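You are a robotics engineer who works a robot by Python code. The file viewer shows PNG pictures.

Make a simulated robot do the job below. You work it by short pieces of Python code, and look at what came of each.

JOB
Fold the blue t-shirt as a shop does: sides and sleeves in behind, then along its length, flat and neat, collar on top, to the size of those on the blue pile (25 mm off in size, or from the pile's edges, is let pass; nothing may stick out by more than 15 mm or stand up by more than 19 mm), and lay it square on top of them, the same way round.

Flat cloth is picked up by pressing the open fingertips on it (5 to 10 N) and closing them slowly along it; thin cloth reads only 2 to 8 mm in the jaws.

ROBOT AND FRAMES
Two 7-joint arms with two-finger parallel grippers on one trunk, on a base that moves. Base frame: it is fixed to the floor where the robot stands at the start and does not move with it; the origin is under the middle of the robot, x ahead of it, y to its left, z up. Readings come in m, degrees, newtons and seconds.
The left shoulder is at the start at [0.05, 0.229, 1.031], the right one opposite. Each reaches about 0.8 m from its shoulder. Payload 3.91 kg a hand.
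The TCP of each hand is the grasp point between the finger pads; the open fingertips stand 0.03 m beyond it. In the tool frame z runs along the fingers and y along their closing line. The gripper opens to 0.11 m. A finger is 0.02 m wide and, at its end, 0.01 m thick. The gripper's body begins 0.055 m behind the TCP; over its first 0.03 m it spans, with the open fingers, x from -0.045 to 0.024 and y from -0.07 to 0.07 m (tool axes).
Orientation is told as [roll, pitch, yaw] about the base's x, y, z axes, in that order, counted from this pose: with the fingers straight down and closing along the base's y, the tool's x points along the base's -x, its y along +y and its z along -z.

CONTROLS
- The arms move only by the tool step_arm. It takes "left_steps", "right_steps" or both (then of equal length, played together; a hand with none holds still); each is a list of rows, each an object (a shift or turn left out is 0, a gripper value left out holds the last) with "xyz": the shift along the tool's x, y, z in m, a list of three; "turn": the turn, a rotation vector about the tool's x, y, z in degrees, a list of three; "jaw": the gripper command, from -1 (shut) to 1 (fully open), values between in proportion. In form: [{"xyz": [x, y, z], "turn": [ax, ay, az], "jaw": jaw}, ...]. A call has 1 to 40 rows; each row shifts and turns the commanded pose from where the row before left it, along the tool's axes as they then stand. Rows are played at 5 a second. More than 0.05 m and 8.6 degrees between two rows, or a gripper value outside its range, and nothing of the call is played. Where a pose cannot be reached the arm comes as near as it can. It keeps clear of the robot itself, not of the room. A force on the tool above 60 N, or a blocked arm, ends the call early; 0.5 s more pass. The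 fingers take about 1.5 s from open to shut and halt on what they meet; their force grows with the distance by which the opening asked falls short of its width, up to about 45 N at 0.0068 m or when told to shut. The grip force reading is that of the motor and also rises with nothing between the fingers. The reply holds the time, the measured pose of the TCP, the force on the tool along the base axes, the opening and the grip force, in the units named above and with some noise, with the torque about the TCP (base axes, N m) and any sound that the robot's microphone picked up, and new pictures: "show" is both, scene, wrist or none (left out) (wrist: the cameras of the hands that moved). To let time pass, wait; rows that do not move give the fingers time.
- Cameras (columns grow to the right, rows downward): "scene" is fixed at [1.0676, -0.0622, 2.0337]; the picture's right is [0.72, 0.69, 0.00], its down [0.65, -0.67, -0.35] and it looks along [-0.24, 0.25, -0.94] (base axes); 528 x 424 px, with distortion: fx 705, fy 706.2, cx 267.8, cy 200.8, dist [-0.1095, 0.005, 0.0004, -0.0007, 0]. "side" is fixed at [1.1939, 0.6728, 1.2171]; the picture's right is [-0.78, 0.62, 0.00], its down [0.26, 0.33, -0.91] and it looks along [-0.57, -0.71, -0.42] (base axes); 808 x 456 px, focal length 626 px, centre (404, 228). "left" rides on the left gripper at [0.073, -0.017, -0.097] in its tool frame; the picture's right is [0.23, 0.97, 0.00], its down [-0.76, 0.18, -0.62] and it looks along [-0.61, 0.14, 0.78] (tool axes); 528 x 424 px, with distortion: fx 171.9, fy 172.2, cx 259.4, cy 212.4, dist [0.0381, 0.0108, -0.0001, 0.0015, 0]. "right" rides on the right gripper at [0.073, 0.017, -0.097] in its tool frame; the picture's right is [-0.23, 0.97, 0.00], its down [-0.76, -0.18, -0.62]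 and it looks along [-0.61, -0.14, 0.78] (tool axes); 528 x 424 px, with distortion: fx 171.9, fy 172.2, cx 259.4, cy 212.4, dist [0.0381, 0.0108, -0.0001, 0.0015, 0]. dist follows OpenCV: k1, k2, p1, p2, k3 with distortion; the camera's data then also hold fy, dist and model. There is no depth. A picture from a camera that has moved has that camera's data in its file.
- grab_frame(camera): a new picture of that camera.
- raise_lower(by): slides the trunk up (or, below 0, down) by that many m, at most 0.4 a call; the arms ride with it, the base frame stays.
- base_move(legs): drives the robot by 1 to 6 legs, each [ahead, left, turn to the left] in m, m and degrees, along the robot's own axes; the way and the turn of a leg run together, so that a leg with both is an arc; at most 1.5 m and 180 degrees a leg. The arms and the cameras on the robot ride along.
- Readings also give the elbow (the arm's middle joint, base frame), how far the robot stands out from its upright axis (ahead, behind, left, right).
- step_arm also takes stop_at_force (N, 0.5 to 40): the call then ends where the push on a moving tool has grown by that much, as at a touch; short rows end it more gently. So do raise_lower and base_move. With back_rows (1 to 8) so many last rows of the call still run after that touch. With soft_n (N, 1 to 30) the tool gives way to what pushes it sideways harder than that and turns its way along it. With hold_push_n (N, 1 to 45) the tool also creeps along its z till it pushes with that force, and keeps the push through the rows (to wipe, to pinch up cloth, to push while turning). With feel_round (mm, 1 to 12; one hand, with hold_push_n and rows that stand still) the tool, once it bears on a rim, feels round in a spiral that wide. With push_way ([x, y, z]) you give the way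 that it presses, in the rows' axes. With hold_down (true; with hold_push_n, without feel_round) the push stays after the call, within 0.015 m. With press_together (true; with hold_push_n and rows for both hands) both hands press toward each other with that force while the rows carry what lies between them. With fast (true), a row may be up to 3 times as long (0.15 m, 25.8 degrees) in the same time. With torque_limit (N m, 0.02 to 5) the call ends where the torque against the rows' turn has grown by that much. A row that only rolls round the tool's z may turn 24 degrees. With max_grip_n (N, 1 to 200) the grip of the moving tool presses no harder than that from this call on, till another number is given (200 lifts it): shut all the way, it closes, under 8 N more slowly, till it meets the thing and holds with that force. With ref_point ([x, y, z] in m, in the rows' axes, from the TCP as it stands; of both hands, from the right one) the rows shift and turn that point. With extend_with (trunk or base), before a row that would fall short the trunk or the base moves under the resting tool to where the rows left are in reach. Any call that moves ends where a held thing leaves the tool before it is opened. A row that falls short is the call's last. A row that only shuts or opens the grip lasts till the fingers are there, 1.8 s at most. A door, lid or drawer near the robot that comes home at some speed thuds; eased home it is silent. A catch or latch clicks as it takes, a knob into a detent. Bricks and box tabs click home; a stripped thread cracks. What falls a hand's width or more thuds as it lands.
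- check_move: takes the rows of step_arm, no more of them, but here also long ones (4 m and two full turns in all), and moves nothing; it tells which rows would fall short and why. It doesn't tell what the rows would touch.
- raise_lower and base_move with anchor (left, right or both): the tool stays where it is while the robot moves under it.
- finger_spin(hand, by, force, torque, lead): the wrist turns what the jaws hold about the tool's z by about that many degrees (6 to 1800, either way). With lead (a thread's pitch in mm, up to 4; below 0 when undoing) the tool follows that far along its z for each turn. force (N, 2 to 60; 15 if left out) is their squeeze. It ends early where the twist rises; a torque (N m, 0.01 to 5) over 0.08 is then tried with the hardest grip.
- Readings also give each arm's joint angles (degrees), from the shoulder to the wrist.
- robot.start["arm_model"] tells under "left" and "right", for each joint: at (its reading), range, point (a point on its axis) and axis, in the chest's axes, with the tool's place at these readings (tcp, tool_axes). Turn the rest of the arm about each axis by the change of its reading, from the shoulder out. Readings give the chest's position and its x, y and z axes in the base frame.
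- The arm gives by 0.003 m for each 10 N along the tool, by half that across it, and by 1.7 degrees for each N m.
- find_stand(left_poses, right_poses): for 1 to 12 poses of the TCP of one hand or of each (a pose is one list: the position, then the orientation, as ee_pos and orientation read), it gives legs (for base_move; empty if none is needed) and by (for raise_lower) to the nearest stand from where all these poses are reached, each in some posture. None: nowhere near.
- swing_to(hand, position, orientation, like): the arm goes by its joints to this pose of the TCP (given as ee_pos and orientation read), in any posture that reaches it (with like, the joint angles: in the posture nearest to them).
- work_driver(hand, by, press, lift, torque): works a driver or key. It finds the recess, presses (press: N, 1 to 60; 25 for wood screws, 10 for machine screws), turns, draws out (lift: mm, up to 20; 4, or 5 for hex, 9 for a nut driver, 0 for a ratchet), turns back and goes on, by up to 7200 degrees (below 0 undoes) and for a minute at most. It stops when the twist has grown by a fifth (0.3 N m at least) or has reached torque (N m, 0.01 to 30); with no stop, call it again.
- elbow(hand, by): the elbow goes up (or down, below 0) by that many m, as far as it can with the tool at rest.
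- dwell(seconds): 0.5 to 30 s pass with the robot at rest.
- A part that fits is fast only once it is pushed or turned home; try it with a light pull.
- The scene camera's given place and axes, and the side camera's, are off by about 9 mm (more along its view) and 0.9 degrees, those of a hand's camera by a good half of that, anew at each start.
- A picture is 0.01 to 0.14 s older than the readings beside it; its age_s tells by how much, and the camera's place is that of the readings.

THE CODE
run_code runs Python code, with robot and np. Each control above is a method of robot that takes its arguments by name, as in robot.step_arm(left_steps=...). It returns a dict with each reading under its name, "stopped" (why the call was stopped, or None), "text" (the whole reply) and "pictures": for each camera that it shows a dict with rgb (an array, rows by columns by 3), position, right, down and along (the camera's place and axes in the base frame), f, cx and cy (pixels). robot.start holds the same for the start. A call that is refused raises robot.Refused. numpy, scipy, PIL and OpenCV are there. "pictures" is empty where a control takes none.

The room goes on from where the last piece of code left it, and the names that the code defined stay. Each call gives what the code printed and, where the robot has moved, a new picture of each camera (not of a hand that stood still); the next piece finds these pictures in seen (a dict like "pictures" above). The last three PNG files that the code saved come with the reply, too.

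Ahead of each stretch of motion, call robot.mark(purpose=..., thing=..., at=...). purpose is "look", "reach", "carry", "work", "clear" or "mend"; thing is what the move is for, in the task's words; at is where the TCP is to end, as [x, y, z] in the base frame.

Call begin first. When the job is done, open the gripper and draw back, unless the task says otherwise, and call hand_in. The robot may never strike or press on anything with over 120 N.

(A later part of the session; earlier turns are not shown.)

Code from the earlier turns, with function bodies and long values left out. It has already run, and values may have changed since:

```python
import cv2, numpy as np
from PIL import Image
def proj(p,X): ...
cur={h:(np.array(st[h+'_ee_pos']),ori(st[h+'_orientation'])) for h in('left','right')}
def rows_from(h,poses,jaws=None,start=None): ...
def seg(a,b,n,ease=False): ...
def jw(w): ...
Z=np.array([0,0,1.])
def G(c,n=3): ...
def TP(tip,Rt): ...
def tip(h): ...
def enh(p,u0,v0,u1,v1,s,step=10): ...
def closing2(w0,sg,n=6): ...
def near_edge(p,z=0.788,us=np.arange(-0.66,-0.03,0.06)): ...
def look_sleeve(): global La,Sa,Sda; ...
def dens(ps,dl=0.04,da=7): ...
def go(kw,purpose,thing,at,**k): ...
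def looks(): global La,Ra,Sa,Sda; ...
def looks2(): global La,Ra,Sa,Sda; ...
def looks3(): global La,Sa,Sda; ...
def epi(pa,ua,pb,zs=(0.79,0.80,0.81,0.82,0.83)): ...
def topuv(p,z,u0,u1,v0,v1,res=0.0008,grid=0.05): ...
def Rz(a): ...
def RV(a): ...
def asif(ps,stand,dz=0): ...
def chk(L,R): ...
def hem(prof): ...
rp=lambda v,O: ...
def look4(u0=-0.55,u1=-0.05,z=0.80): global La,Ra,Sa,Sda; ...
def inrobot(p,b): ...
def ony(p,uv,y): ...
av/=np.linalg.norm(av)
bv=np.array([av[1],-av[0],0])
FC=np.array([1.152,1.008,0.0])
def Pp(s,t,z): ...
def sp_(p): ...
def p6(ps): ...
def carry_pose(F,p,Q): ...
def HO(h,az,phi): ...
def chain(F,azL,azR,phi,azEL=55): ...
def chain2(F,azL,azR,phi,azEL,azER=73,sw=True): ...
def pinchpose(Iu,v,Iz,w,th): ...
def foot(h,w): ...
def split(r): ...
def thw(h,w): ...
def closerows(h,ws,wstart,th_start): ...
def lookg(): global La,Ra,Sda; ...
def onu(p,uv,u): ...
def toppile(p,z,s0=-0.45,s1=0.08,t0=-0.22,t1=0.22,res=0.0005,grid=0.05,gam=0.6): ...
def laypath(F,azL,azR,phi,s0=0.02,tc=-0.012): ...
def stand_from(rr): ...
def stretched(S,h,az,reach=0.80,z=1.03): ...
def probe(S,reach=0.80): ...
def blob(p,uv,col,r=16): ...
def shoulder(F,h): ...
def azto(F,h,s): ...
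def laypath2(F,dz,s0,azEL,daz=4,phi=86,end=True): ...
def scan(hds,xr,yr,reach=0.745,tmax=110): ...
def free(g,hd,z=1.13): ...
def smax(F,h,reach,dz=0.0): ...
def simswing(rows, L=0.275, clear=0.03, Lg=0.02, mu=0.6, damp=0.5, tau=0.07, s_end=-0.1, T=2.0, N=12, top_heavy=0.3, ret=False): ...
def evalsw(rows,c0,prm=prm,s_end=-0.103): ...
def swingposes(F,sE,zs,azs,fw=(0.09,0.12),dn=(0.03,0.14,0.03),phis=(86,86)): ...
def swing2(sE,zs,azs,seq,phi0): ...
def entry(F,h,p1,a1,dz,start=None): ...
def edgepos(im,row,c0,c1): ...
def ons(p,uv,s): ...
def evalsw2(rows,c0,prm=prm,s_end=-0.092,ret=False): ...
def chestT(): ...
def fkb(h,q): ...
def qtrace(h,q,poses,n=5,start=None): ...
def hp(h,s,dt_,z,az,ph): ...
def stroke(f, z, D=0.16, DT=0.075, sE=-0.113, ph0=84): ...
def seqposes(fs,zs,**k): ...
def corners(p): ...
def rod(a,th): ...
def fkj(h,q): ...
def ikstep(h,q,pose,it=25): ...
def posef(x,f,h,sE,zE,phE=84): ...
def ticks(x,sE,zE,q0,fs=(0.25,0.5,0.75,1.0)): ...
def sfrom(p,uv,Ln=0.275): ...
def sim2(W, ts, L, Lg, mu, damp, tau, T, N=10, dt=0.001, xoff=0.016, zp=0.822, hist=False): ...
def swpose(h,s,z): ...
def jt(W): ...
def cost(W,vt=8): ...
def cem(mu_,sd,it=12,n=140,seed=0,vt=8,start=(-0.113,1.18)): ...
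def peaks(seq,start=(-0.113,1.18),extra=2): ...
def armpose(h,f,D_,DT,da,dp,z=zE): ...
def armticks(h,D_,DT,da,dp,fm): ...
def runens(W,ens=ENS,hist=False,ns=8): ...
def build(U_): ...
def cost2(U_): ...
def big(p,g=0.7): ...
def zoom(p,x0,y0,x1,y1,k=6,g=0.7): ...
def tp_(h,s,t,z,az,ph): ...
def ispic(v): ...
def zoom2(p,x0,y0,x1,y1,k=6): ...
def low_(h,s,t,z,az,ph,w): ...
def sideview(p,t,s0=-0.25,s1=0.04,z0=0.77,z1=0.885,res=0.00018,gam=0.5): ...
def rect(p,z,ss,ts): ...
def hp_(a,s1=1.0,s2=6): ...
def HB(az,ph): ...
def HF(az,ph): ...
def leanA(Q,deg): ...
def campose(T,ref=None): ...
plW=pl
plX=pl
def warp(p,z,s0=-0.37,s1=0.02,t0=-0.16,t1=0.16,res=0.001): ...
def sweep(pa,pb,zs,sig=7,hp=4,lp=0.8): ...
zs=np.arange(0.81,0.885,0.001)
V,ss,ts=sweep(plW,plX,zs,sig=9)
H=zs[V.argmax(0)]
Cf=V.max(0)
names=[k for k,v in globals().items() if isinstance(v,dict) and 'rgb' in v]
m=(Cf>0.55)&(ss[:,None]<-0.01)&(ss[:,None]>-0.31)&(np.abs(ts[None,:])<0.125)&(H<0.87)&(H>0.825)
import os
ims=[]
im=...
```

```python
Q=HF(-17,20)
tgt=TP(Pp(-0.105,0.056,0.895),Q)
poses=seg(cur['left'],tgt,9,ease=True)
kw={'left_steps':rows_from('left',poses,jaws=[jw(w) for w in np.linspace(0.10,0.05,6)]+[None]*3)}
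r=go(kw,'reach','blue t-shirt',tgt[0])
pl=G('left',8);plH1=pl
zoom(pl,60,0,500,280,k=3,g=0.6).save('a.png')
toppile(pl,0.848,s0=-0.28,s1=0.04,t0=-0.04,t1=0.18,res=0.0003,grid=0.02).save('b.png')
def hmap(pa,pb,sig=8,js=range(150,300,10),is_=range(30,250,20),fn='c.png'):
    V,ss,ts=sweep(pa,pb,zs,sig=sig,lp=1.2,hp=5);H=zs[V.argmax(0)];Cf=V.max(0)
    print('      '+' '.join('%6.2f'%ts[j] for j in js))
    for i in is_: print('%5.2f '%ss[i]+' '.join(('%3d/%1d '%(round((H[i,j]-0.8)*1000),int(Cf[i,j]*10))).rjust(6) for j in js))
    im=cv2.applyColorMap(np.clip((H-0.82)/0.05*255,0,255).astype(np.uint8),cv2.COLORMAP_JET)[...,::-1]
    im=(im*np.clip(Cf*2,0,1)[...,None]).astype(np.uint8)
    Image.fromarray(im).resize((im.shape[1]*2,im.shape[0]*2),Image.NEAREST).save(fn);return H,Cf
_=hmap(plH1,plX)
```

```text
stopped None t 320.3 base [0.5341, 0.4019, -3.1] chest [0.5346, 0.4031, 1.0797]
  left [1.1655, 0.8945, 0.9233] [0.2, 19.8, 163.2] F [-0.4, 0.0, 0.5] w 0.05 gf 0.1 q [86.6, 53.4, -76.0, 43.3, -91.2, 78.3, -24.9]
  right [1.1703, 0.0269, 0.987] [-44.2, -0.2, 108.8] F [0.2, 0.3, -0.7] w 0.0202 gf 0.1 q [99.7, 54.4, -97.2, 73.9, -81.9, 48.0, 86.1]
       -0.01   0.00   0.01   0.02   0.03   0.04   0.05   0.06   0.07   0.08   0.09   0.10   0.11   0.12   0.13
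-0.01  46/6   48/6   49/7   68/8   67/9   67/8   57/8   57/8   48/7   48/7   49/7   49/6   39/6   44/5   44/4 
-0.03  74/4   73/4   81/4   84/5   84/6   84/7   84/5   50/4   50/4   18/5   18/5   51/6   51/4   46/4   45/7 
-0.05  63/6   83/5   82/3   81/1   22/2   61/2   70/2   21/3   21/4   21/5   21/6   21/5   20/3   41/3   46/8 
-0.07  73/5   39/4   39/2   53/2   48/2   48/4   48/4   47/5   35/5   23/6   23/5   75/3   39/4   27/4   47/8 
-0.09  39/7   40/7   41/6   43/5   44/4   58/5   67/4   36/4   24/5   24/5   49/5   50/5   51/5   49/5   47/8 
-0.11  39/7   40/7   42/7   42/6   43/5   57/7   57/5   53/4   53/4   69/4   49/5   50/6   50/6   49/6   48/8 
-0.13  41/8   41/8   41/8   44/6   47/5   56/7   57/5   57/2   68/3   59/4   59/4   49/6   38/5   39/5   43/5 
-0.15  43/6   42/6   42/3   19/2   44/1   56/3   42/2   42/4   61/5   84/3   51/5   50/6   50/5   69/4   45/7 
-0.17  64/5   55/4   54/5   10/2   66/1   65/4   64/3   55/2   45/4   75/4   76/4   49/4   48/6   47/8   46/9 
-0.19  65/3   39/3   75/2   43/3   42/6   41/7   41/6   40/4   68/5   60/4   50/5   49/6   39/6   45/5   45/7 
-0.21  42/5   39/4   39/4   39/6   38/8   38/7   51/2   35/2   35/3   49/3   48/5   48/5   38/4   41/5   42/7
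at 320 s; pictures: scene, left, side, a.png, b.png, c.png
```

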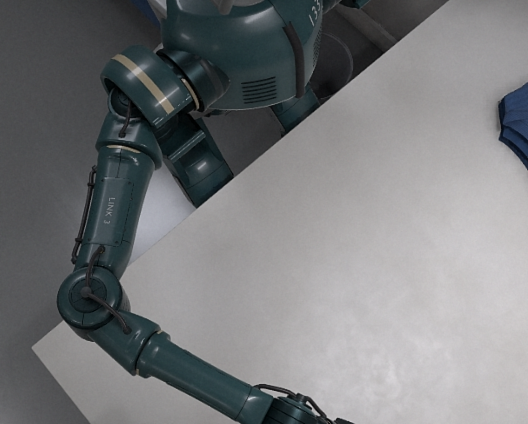

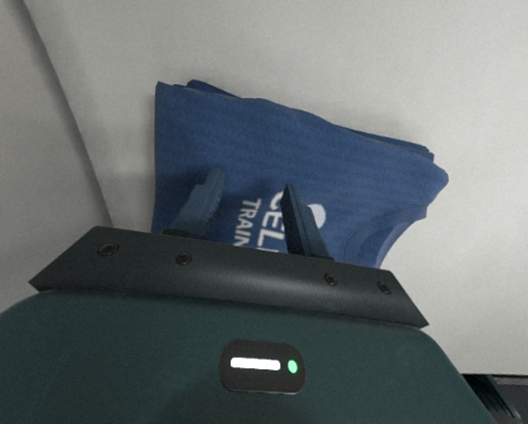

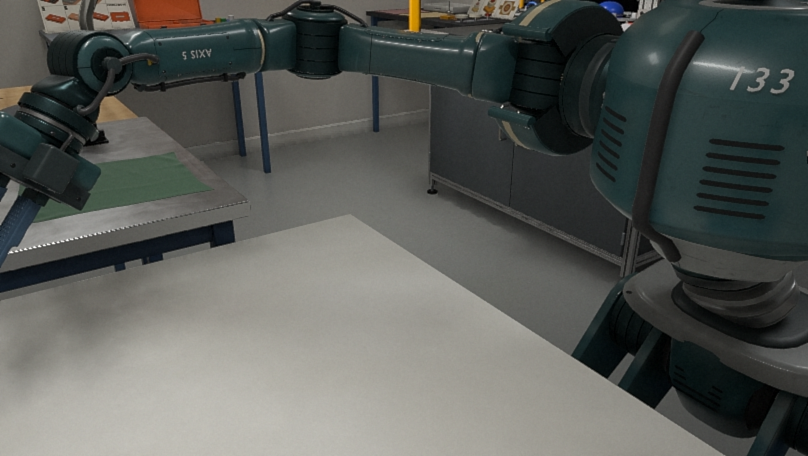

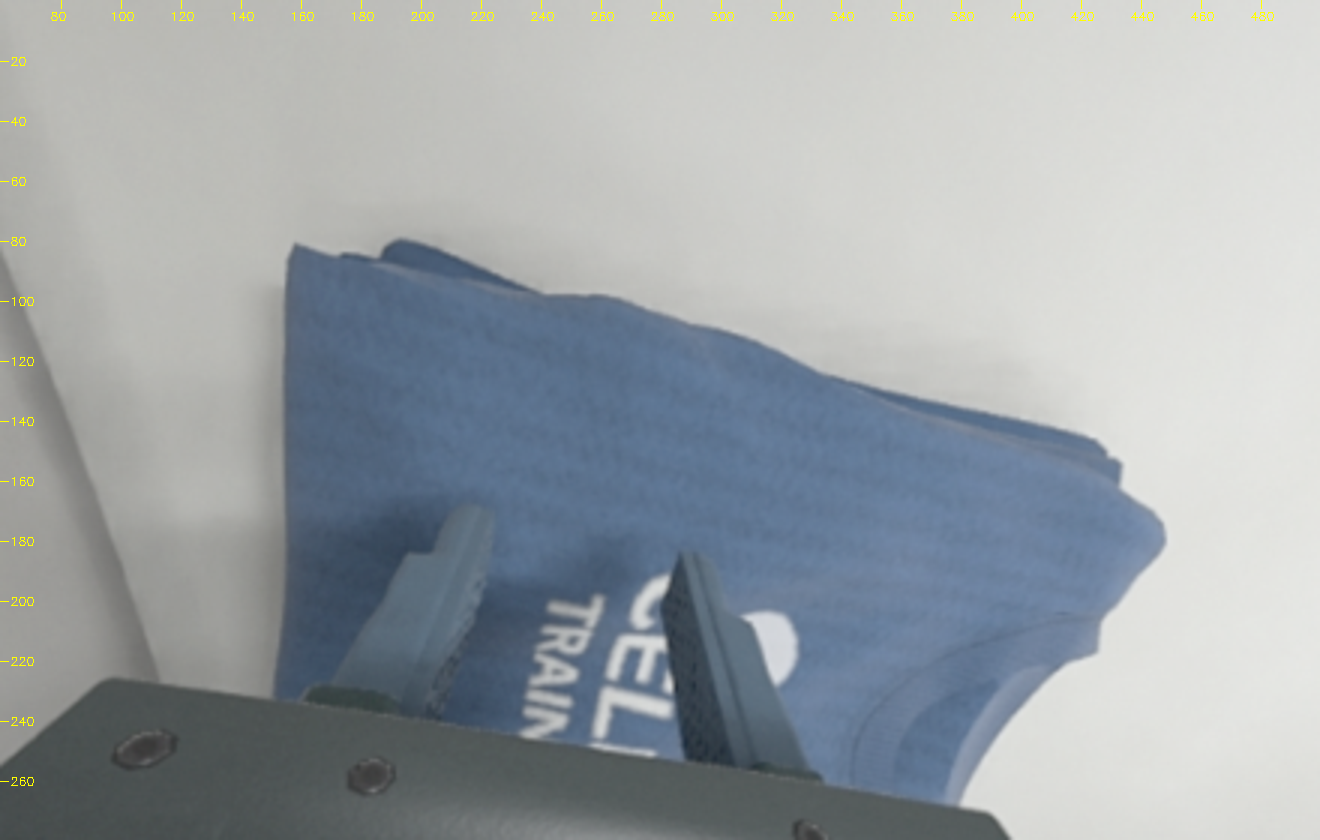

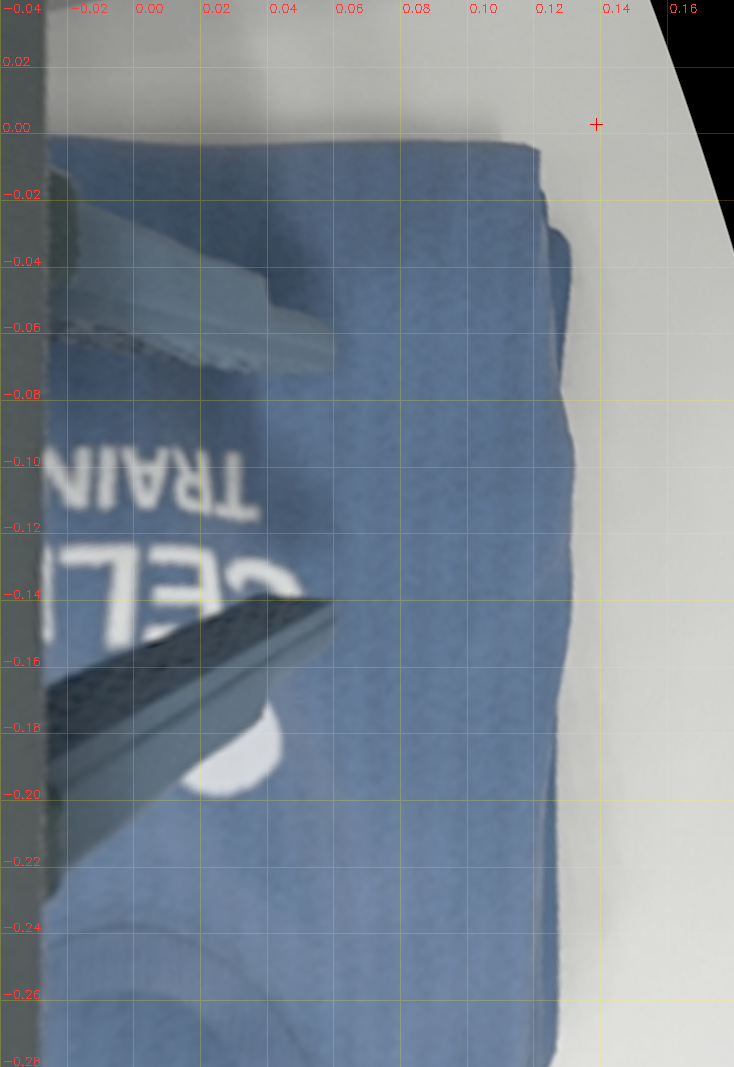

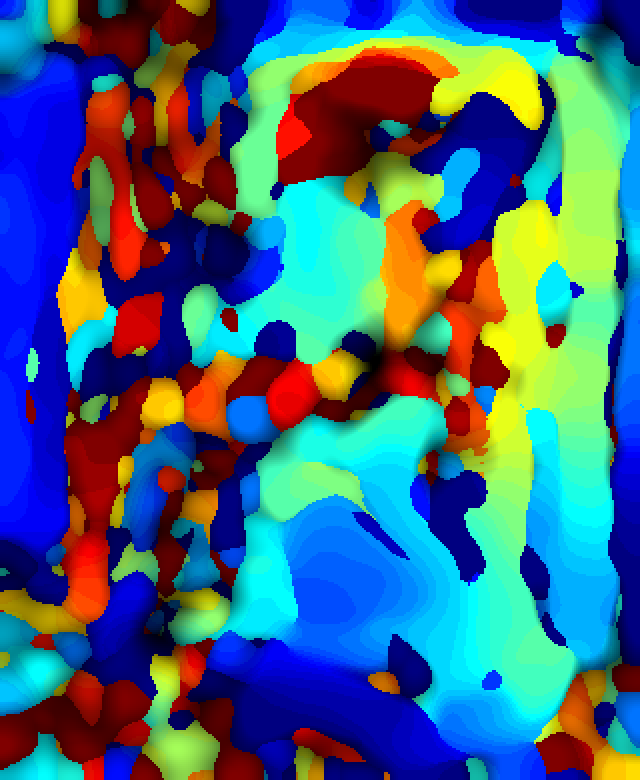

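```python
a=TP(Pp(-0.105,0.054,0.864),Q);b=TP(Pp(-0.105,0.054,0.830),Q)
poses=seg(cur['left'],a,2)+seg(a,b,12)
r=go({'left_steps':rows_from('left',poses)},'work','blue t-shirt',b[0],stop_at_force=5)
print(sp_(tip('left')))
pl=G('left',8);plH2=pl
zoom(pl,60,0,500,280,k=3,g=0.6).save('a.png')
toppile(pl,0.848,s0=-0.28,s1=0.04,t0=-0.04,t1=0.18,res=0.0003,grid=0.02).save('b.png')
```

```text
stopped stopped in row 14 (left hand): the force on the tool changed by as much as was asked; the commanded pose now lies on the row's line, as far along as the tool got t 324.4 base [0.5341, 0.4019, -3.1] chest [0.5344, 0.4029, 1.0796]
  left [1.1635, 0.8951, 0.866] [0.0, 20.0, 163.2] F [-0.1, 0.2, 3.4] w 0.0498 gf 0.1 q [79.6, 54.0, -75.8, 44.3, -89.9, 71.5, -25.5]
  right [1.17, 0.0265, 0.9868] [-44.2, -0.2, 108.8] F [0.3, 0.3, -0.5] w 0.0202 gf 0.0 q [99.6, 54.4, -97.2, 73.9, -81.9, 48.0, 86.1]
[-0.1047  0.0541  0.8378]
at 324 s; pictures: scene, left, side, a.png, b.png
```

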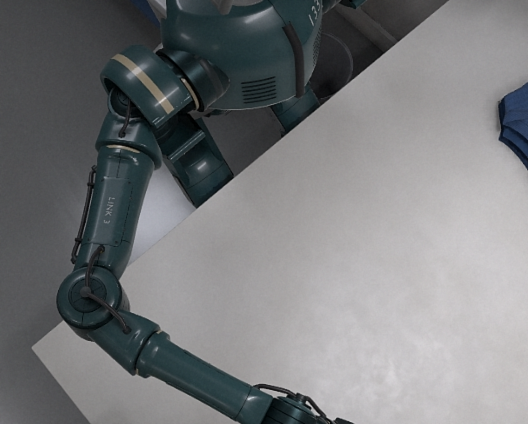

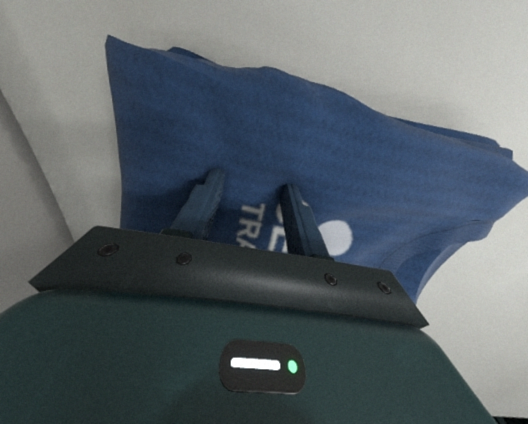

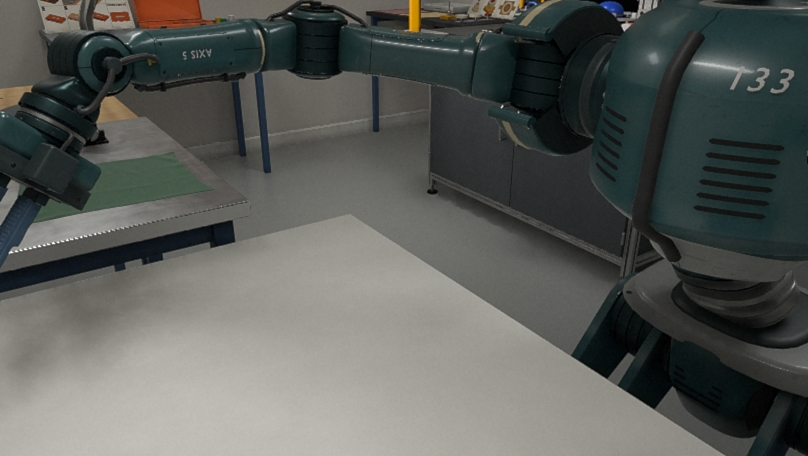

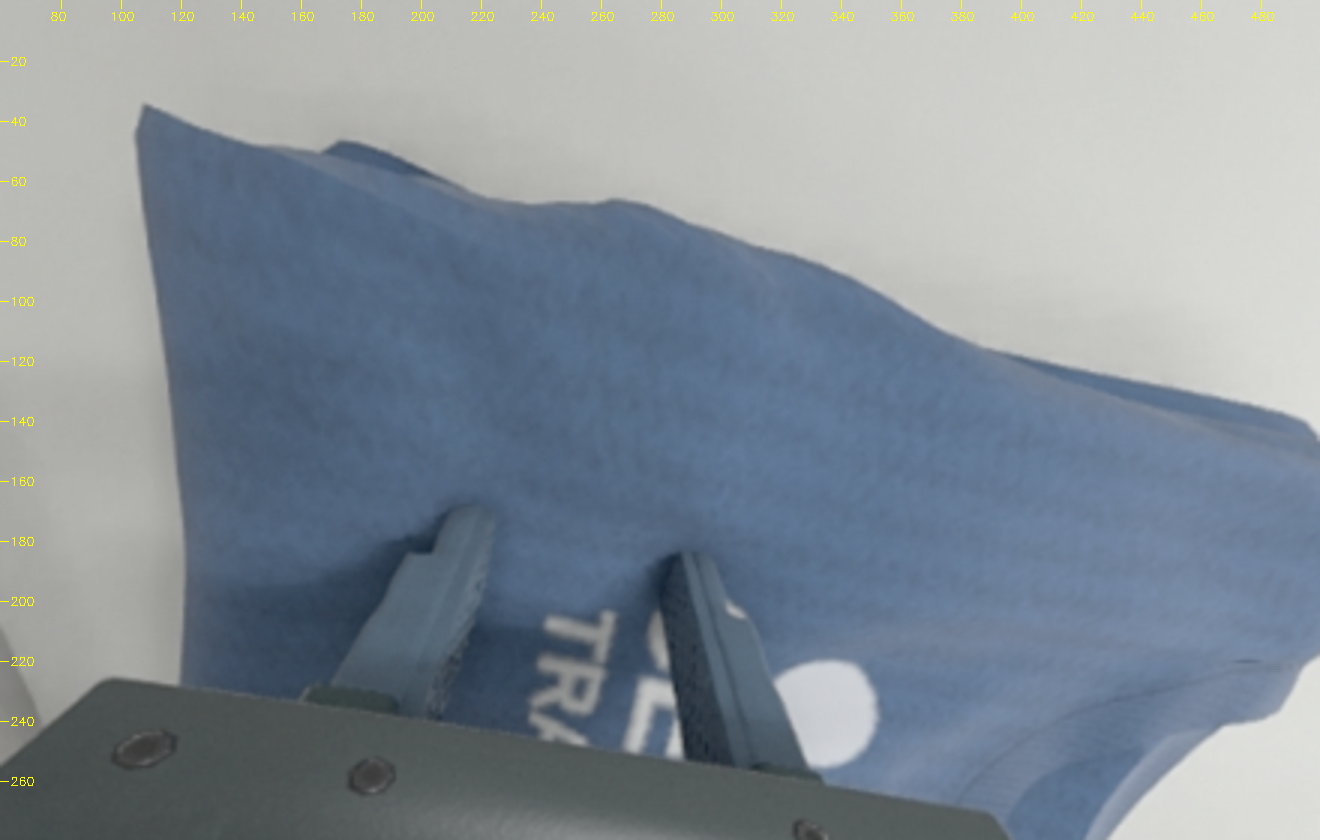

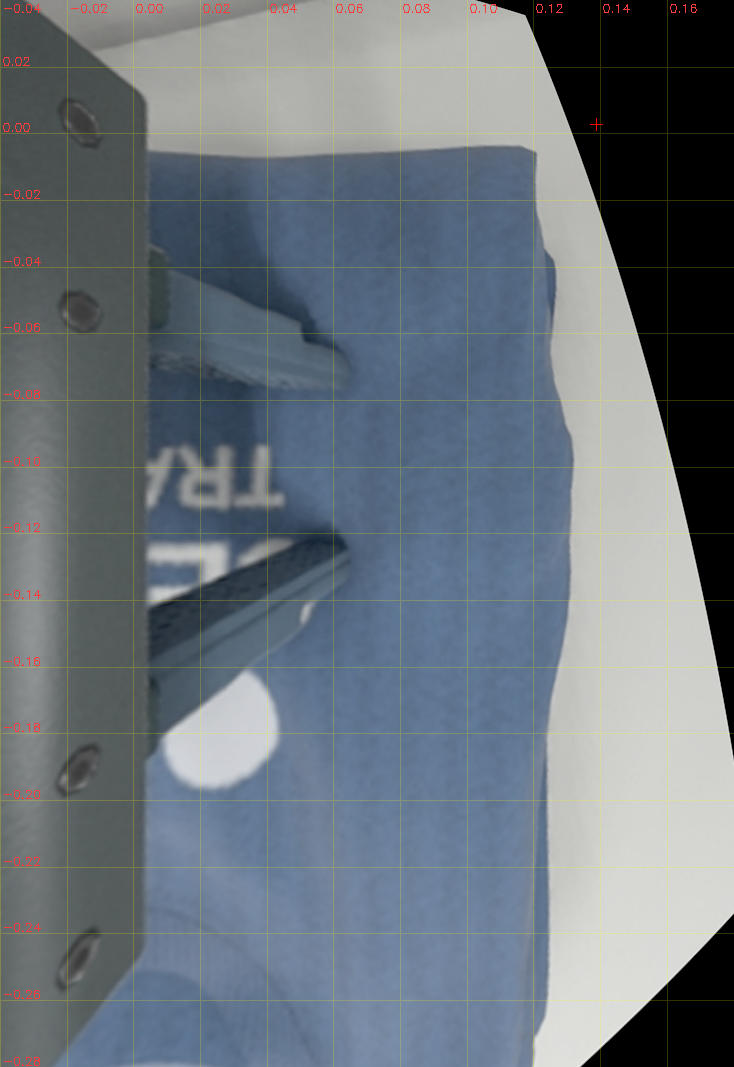

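```python
w1=TP(Pp(-0.105,0.054,0.866),Q);w2=TP(Pp(-0.105,0.075,0.885),Q);w3=TP(Pp(-0.105,0.108,0.885),Q)
poses=seg(cur['left'],w1,3)+seg(w1,w2,2)+seg(w2,w3,2)
r=go({'left_steps':rows_from('left',poses,[None]*3+[jw(0.055),jw(0.06),jw(0.065),jw(0.065)])},'reach','blue t-shirt',w3[0])
print(sp_(tip('left')))
pl=G('left',8);plH3=pl
zoom(pl,60,0,500,280,k=3,g=0.6).save('a.png')
toppile(pl,0.848,s0=-0.28,s1=0.04,t0=-0.04,t1=0.18,res=0.0003,grid=0.02).save('b.png')
_=hmap(plH3,plH1,js=range(190,300,10),sig=6)
```

```text
NOT MOVED: left hand would fall short: row 7 (row 7: the arm is stretched; short by 0.006 m and 0.0 degrees; no clear posture reaches the last pose from here; it does with the base 0.1 m ahead and 0.0 to the left; it does with the tool turned by [27.0, -8.0, 10.0] degrees about the base axes; with extend_with the robot looks for a place from which the rows are in reach)
[-0.1047  0.0541  0.8378]
        0.03   0.04   0.05   0.06   0.07   0.08   0.09   0.10   0.11   0.12   0.13
-0.01  41/5   37/3   84/5   37/5   36/6   36/6   40/6   42/7   42/8   33/8   21/8 
-0.03  68/4   74/2   55/0   42/3   46/4   51/4   10/4   21/5   26/5   16/6   14/6 
-0.05  10/4   26/3   49/0   10/0   10/3   12/4   19/5   26/7   25/7   23/6   15/5 
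-0.07  60/7   74/6   84/3   10/3   10/4   10/3   10/3   10/2   27/6   25/8   21/7 
-0.09  68/7   76/6   10/6   38/5   62/2   10/-1   10/1   10/5   17/7   26/8   45/9 
-0.11  64/0   68/-1   68/0   84/3   71/4   10/0   10/2   10/6   12/8   35/8   45/9 
-0.13  10/1   10/1   29/2   30/3   10/3   10/0   10/2   13/5   20/8   30/9   44/9 
-0.15  84/0   84/0   84/1   31/0   76/0   24/1   18/3   14/6   23/7   30/9   40/9 
-0.17  63/-1   63/3   62/5   67/4   75/2   17/2   14/4   20/6   26/8   34/8   34/9 
-0.19  42/5   36/6   54/4   57/3   84/3   16/2   25/4   30/5   32/6   31/7   24/9 
-0.21  30/8   44/7   55/5   59/3   80/2   29/1   13/3   10/4   36/5   33/7   23/9
at 324 s; pictures: scene, side, a.png, b.png, c.png
```

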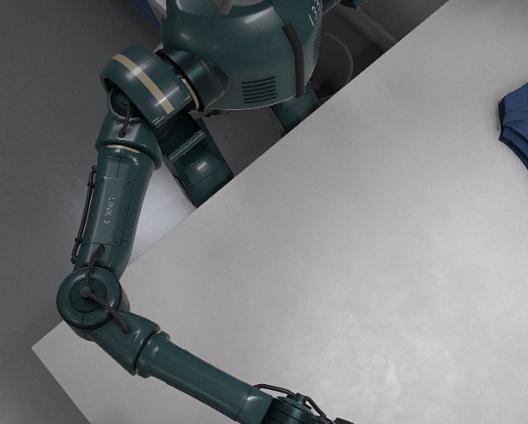

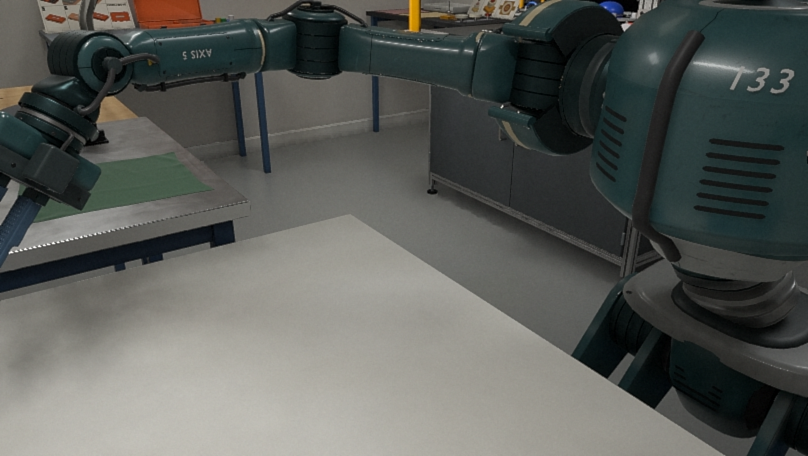

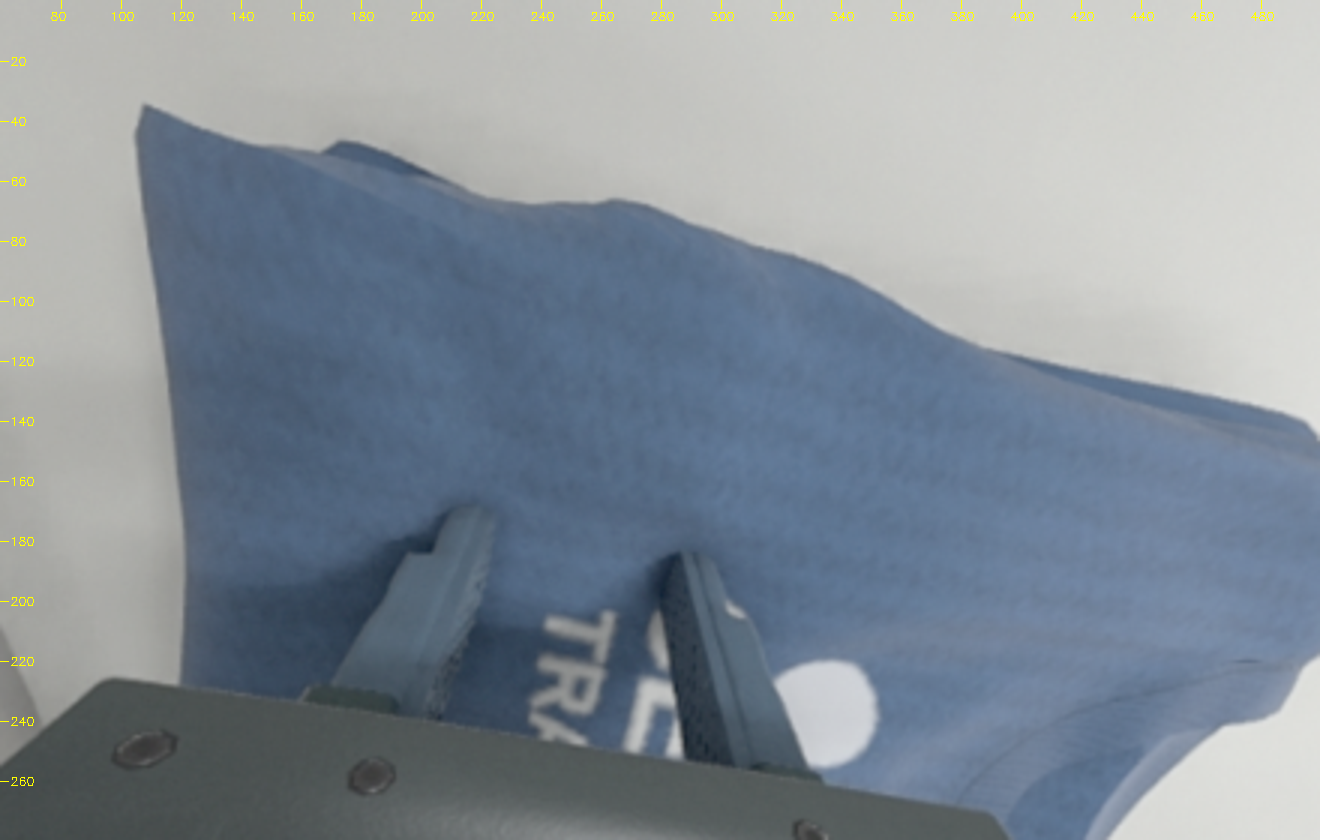

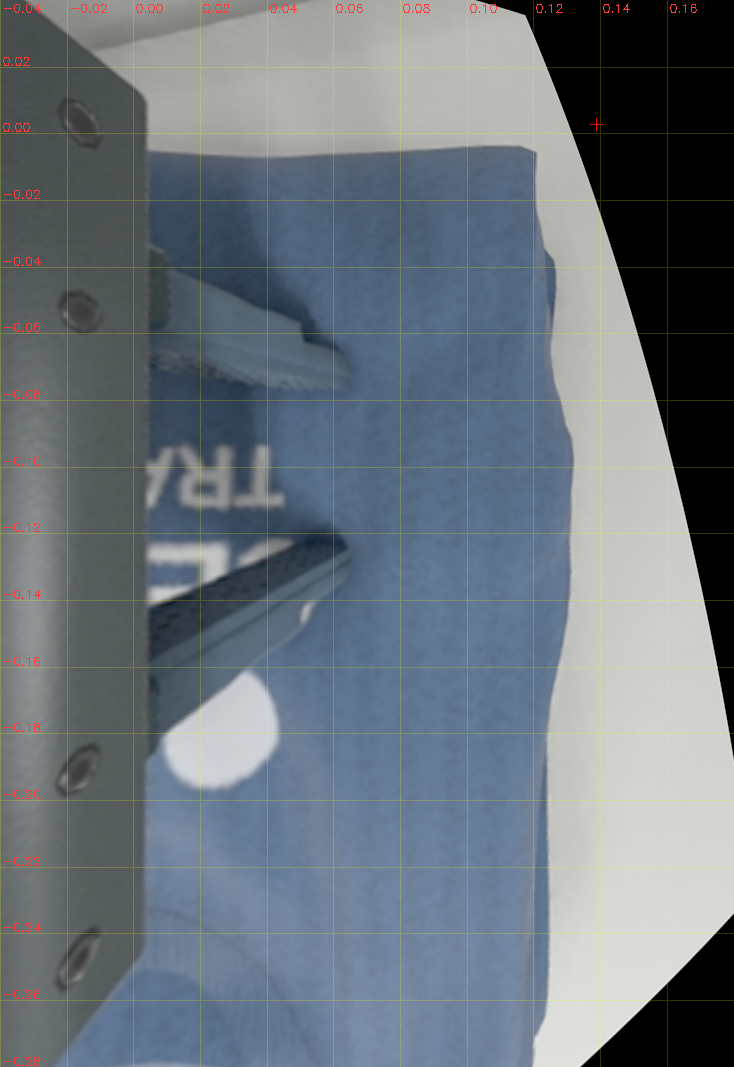

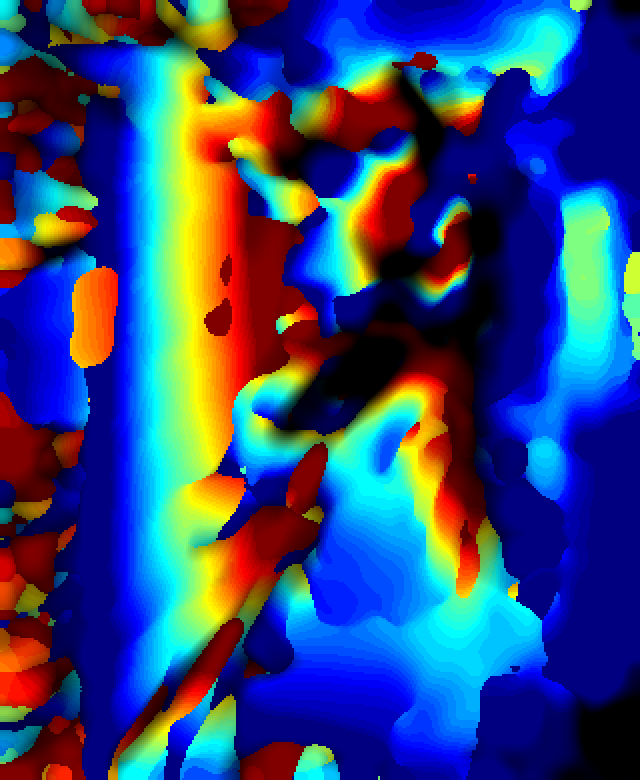

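```python
for az,ph in [(-17,30),(-17,35),(-10,35),(-17,40)]:
    Q2=HF(az,ph)
    ps=[TP(Pp(-0.105,0.054,0.866),Q),TP(Pp(-0.105,0.112,0.885),Q2),TP(Pp(-0.105,0.112,0.838),Q2),TP(Pp(-0.105,0.128,0.838),Q2)]
    print(az,ph,robot.check_move(**dens({'left':ps}))['text'][:150])
```

```text
-17 30 every row is in reach
-17 35 every row is in reach
-10 35 every row is in reach
-17 40 every row is in reach
at 324 s; pictures: scene, side
```

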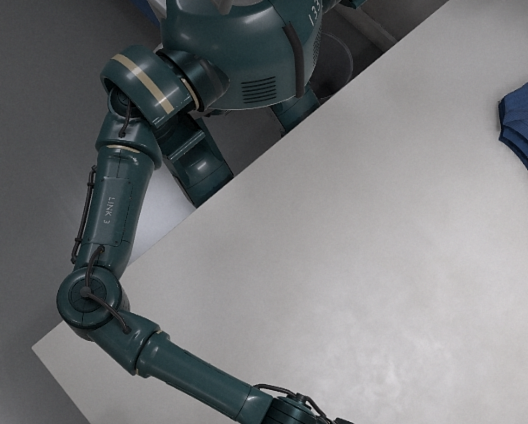

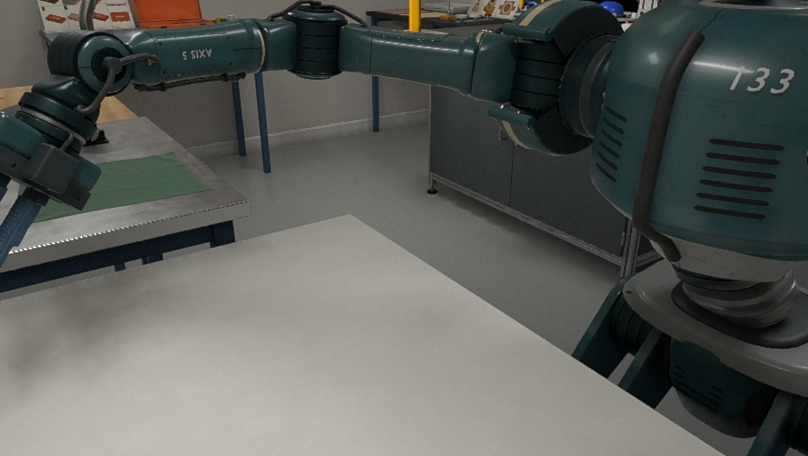

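```python
Q2=HF(-17,30)
w1=TP(Pp(-0.105,0.054,0.866),Q);w2=TP(Pp(-0.105,0.075,0.886),HF(-17,24));w3=TP(Pp(-0.105,0.110,0.890),Q2)
poses=seg(cur['left'],w1,3)+seg(w1,w2,2)+seg(w2,w3,2)
r=go({'left_steps':rows_from('left',poses,[None]*3+[jw(0.055),jw(0.06),jw(0.068),jw(0.068)])},'reach','blue t-shirt',w3[0])
print(sp_(tip('left')),sp_(plH1['position']))
pl=G('left',8);plH3=pl;print(sp_(pl['position']))
zoom(pl,60,0,500,280,k=3,g=0.6).save('a.png')
A_=toppile(plH1,0.848,s0=-0.28,s1=0.04,t0=-0.04,t1=0.16,res=0.0003,grid=0.02);B_=toppile(pl,0.848,s0=-0.28,s1=0.04,t0=-0.04,t1=0.16,res=0.0003,grid=0.02)
Image.fromarray(np.hstack([np.array(A_),np.array(B_)])).save('b.png')
```

```text
stopped None t 326.4 base [0.534, 0.4019, -3.1] chest [0.5345, 0.4032, 1.0797]
  left [1.2115, 0.8795, 0.9147] [-0.1, 30.1, 162.6] F [-0.4, -0.3, 0.4] w 0.068 gf 0.2 q [83.6, 48.3, -72.1, 35.9, -88.7, 67.6, -30.0]
  right [1.1702, 0.0268, 0.987] [-44.2, -0.2, 108.8] F [0.3, 0.1, -0.4] w 0.0202 gf 0.0 q [99.6, 54.4, -97.2, 73.9, -81.9, 48.0, 86.1]
[-0.1057  0.1094  0.8887] [-0.0885  0.0821  1.0378]
[-0.0902  0.1094  1.0343]
at 326 s; pictures: scene, left, side, a.png, b.png
```

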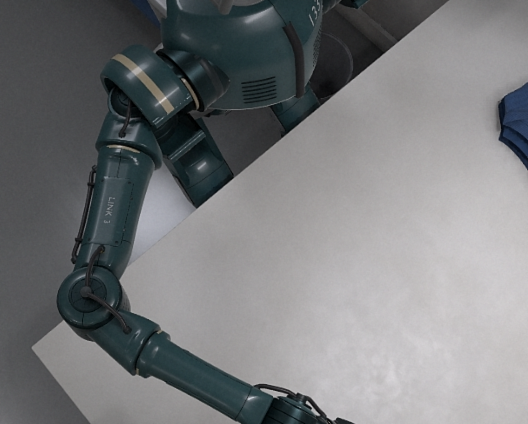

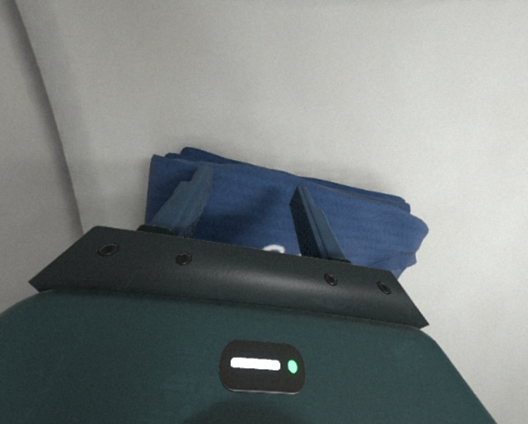

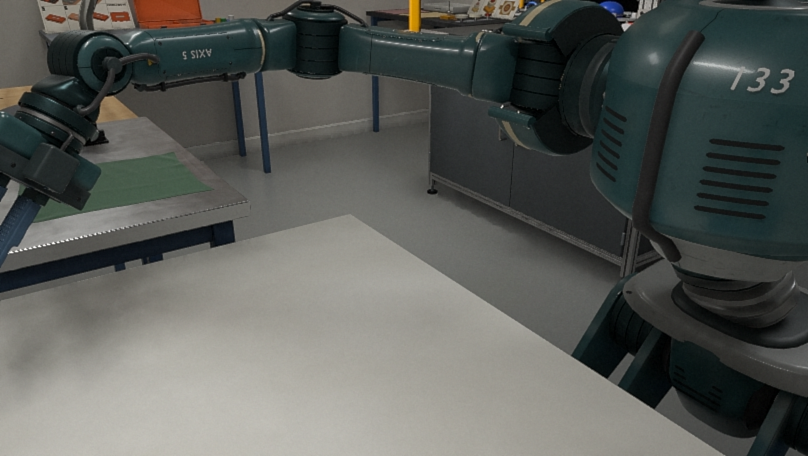

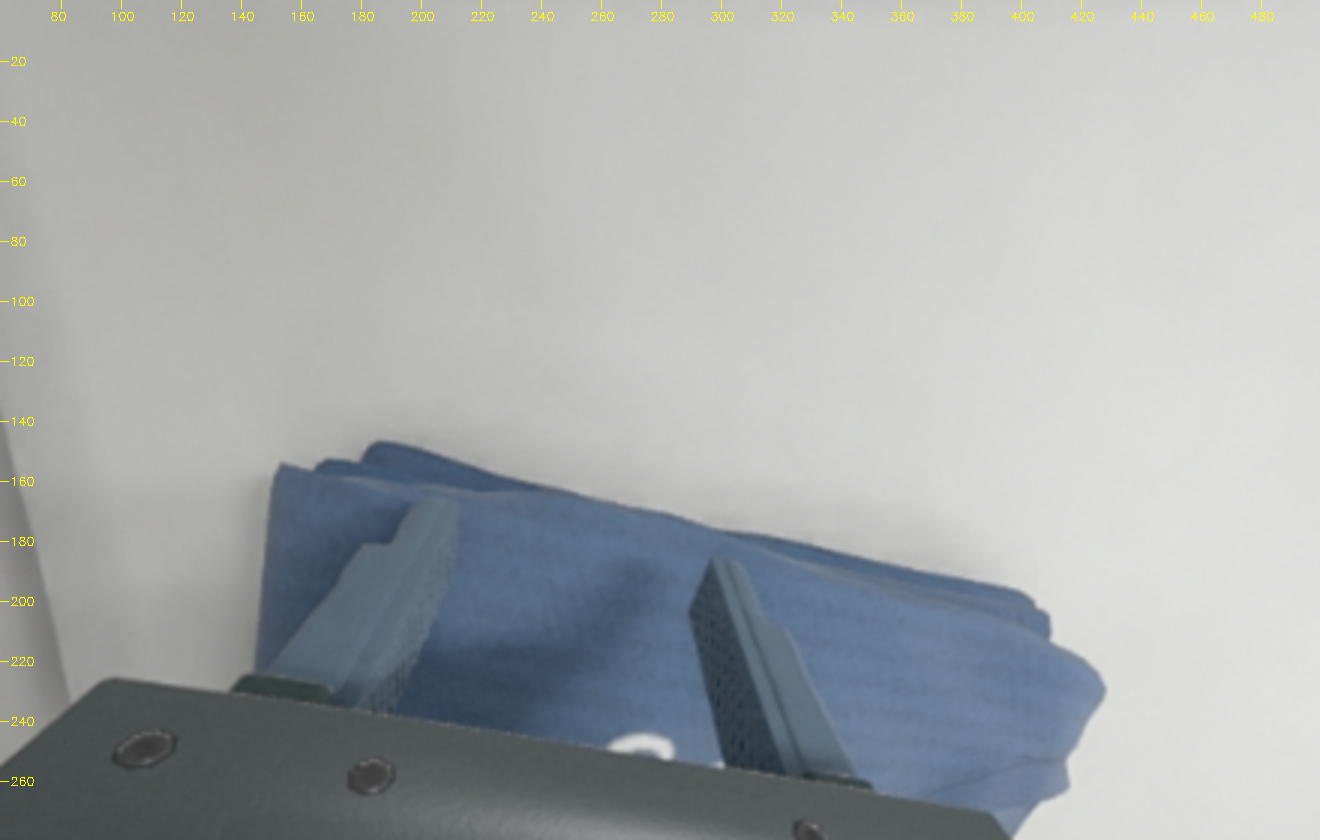

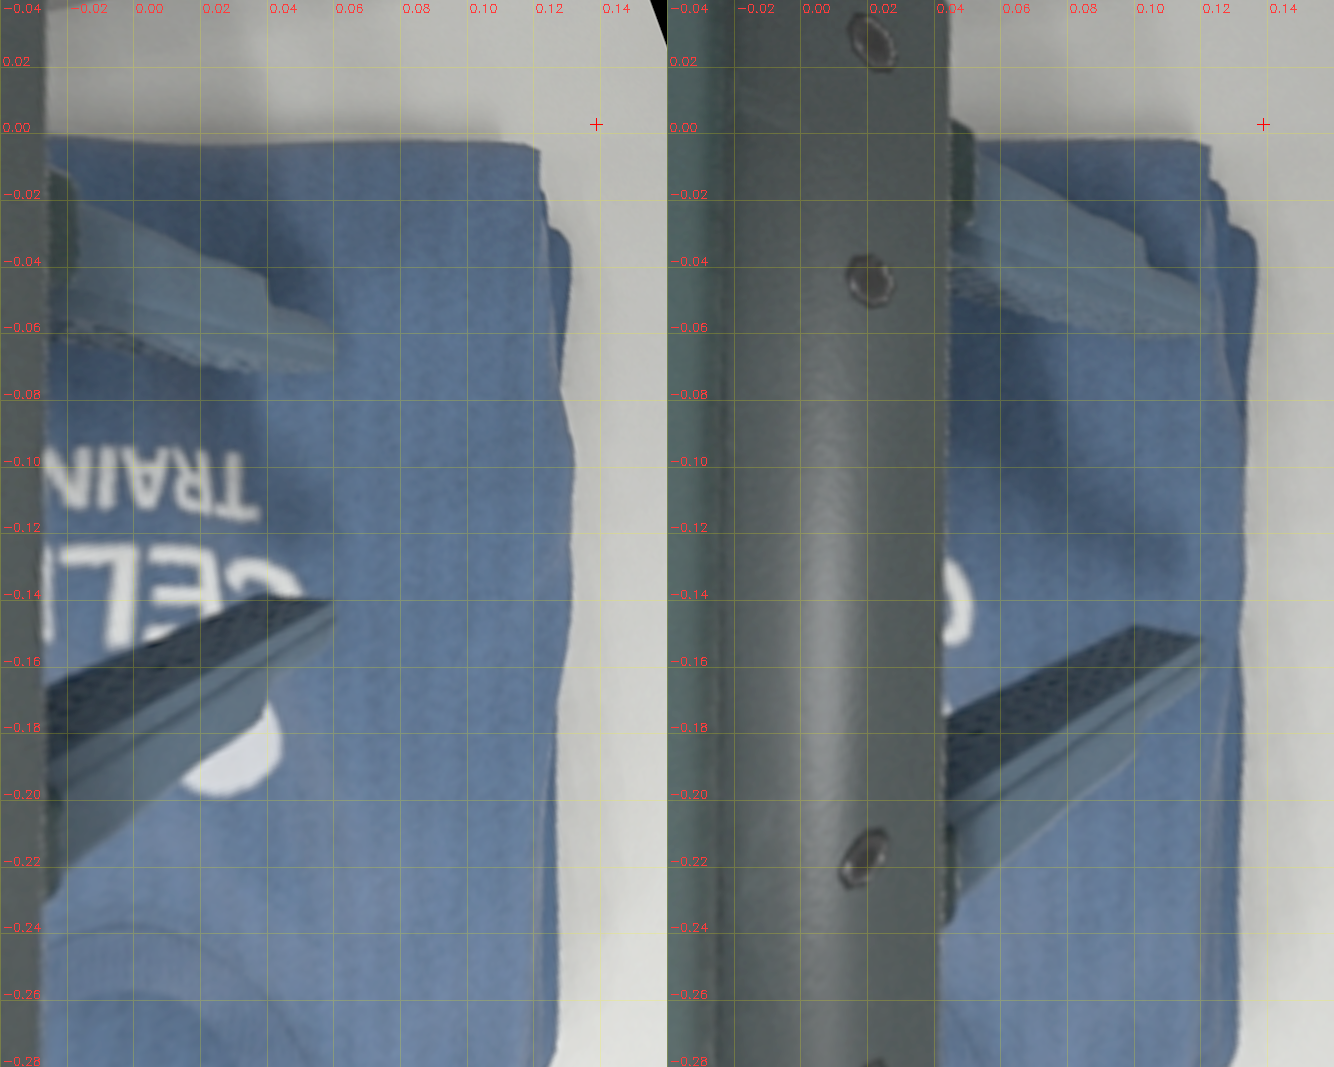

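```python
a=TP(Pp(-0.105,0.106,0.862),Q2);b=TP(Pp(-0.105,0.106,0.832),Q2)
poses=seg(cur['left'],a,2)+seg(a,b,11)
r=go({'left_steps':rows_from('left',poses)},'reach','blue t-shirt',b[0],stop_at_force=2.0)
p0=sp_(tip('left'));print(p0)
plH4=G('left',6)
if r and r['stopped'] and 'force' in r['stopped']:
    b=TP(Pp(p0[0],p0[1]+0.011,p0[2]-0.0005),Q2)
    r=go({'left_steps':rows_from('left',seg(cur['left'],b,5,ease=True))},'work','blue t-shirt',b[0])
    print(sp_(tip('left')))
pl=G('left',6);plH5=pl
zoom(pl,60,0,500,280,k=3,g=0.6).save('a.png')
A_=toppile(plH4,0.842,s0=-0.28,s1=0.04,t0=0.0,t1=0.18,res=0.0003,grid=0.02);B_=toppile(pl,0.842,s0=-0.28,s1=0.04,t0=0.0,t1=0.18,res=0.0003,grid=0.02)
Image.fromarray(np.hstack([np.array(A_),np.array(B_)])).save('b.png')
```

```text
stopped stopped in row 12 (left hand): the force on the tool changed by as much as was asked; the commanded pose now lies on the row's line, as far along as the tool got t 330.0 base [0.5341, 0.4019, -3.1] chest [0.5345, 0.403, 1.0797]
  left [1.2087, 0.8809, 0.8657] [-0.2, 30.1, 163.1] F [-0.2, 0.0, 2.1] w 0.068 gf 0.1 q [77.8, 48.5, -71.6, 36.3, -87.5, 62.3, -30.8]
  right [1.1702, 0.0266, 0.9868] [-44.2, -0.2, 108.8] F [0.4, 0.1, -0.4] w 0.0202 gf 0.0 q [99.6, 54.4, -97.2, 73.9, -81.9, 48.0, 86.1]
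[-0.105   0.1063  0.8397]
stopped None t 331.2 base [0.5341, 0.4019, -3.1] chest [0.5345, 0.4028, 1.0797]
  left [1.2183, 0.8782, 0.8653] [0.3, 29.8, 163.3] F [-1.8, 0.8, 2.4] w 0.068 gf 0.1 q [79.3, 44.1, -71.2, 28.4, -86.9, 63.4, -34.5]
  right [1.1702, 0.0265, 0.9868] [-44.2, -0.2, 108.8] F [0.4, 0.4, -0.1] w 0.0202 gf 0.1 q [99.6, 54.4, -97.2, 73.9, -81.9, 48.0, 86.2]
[-0.105   0.1161  0.8393]
at 331 s; pictures: scene, left, side, a.png, b.png
```

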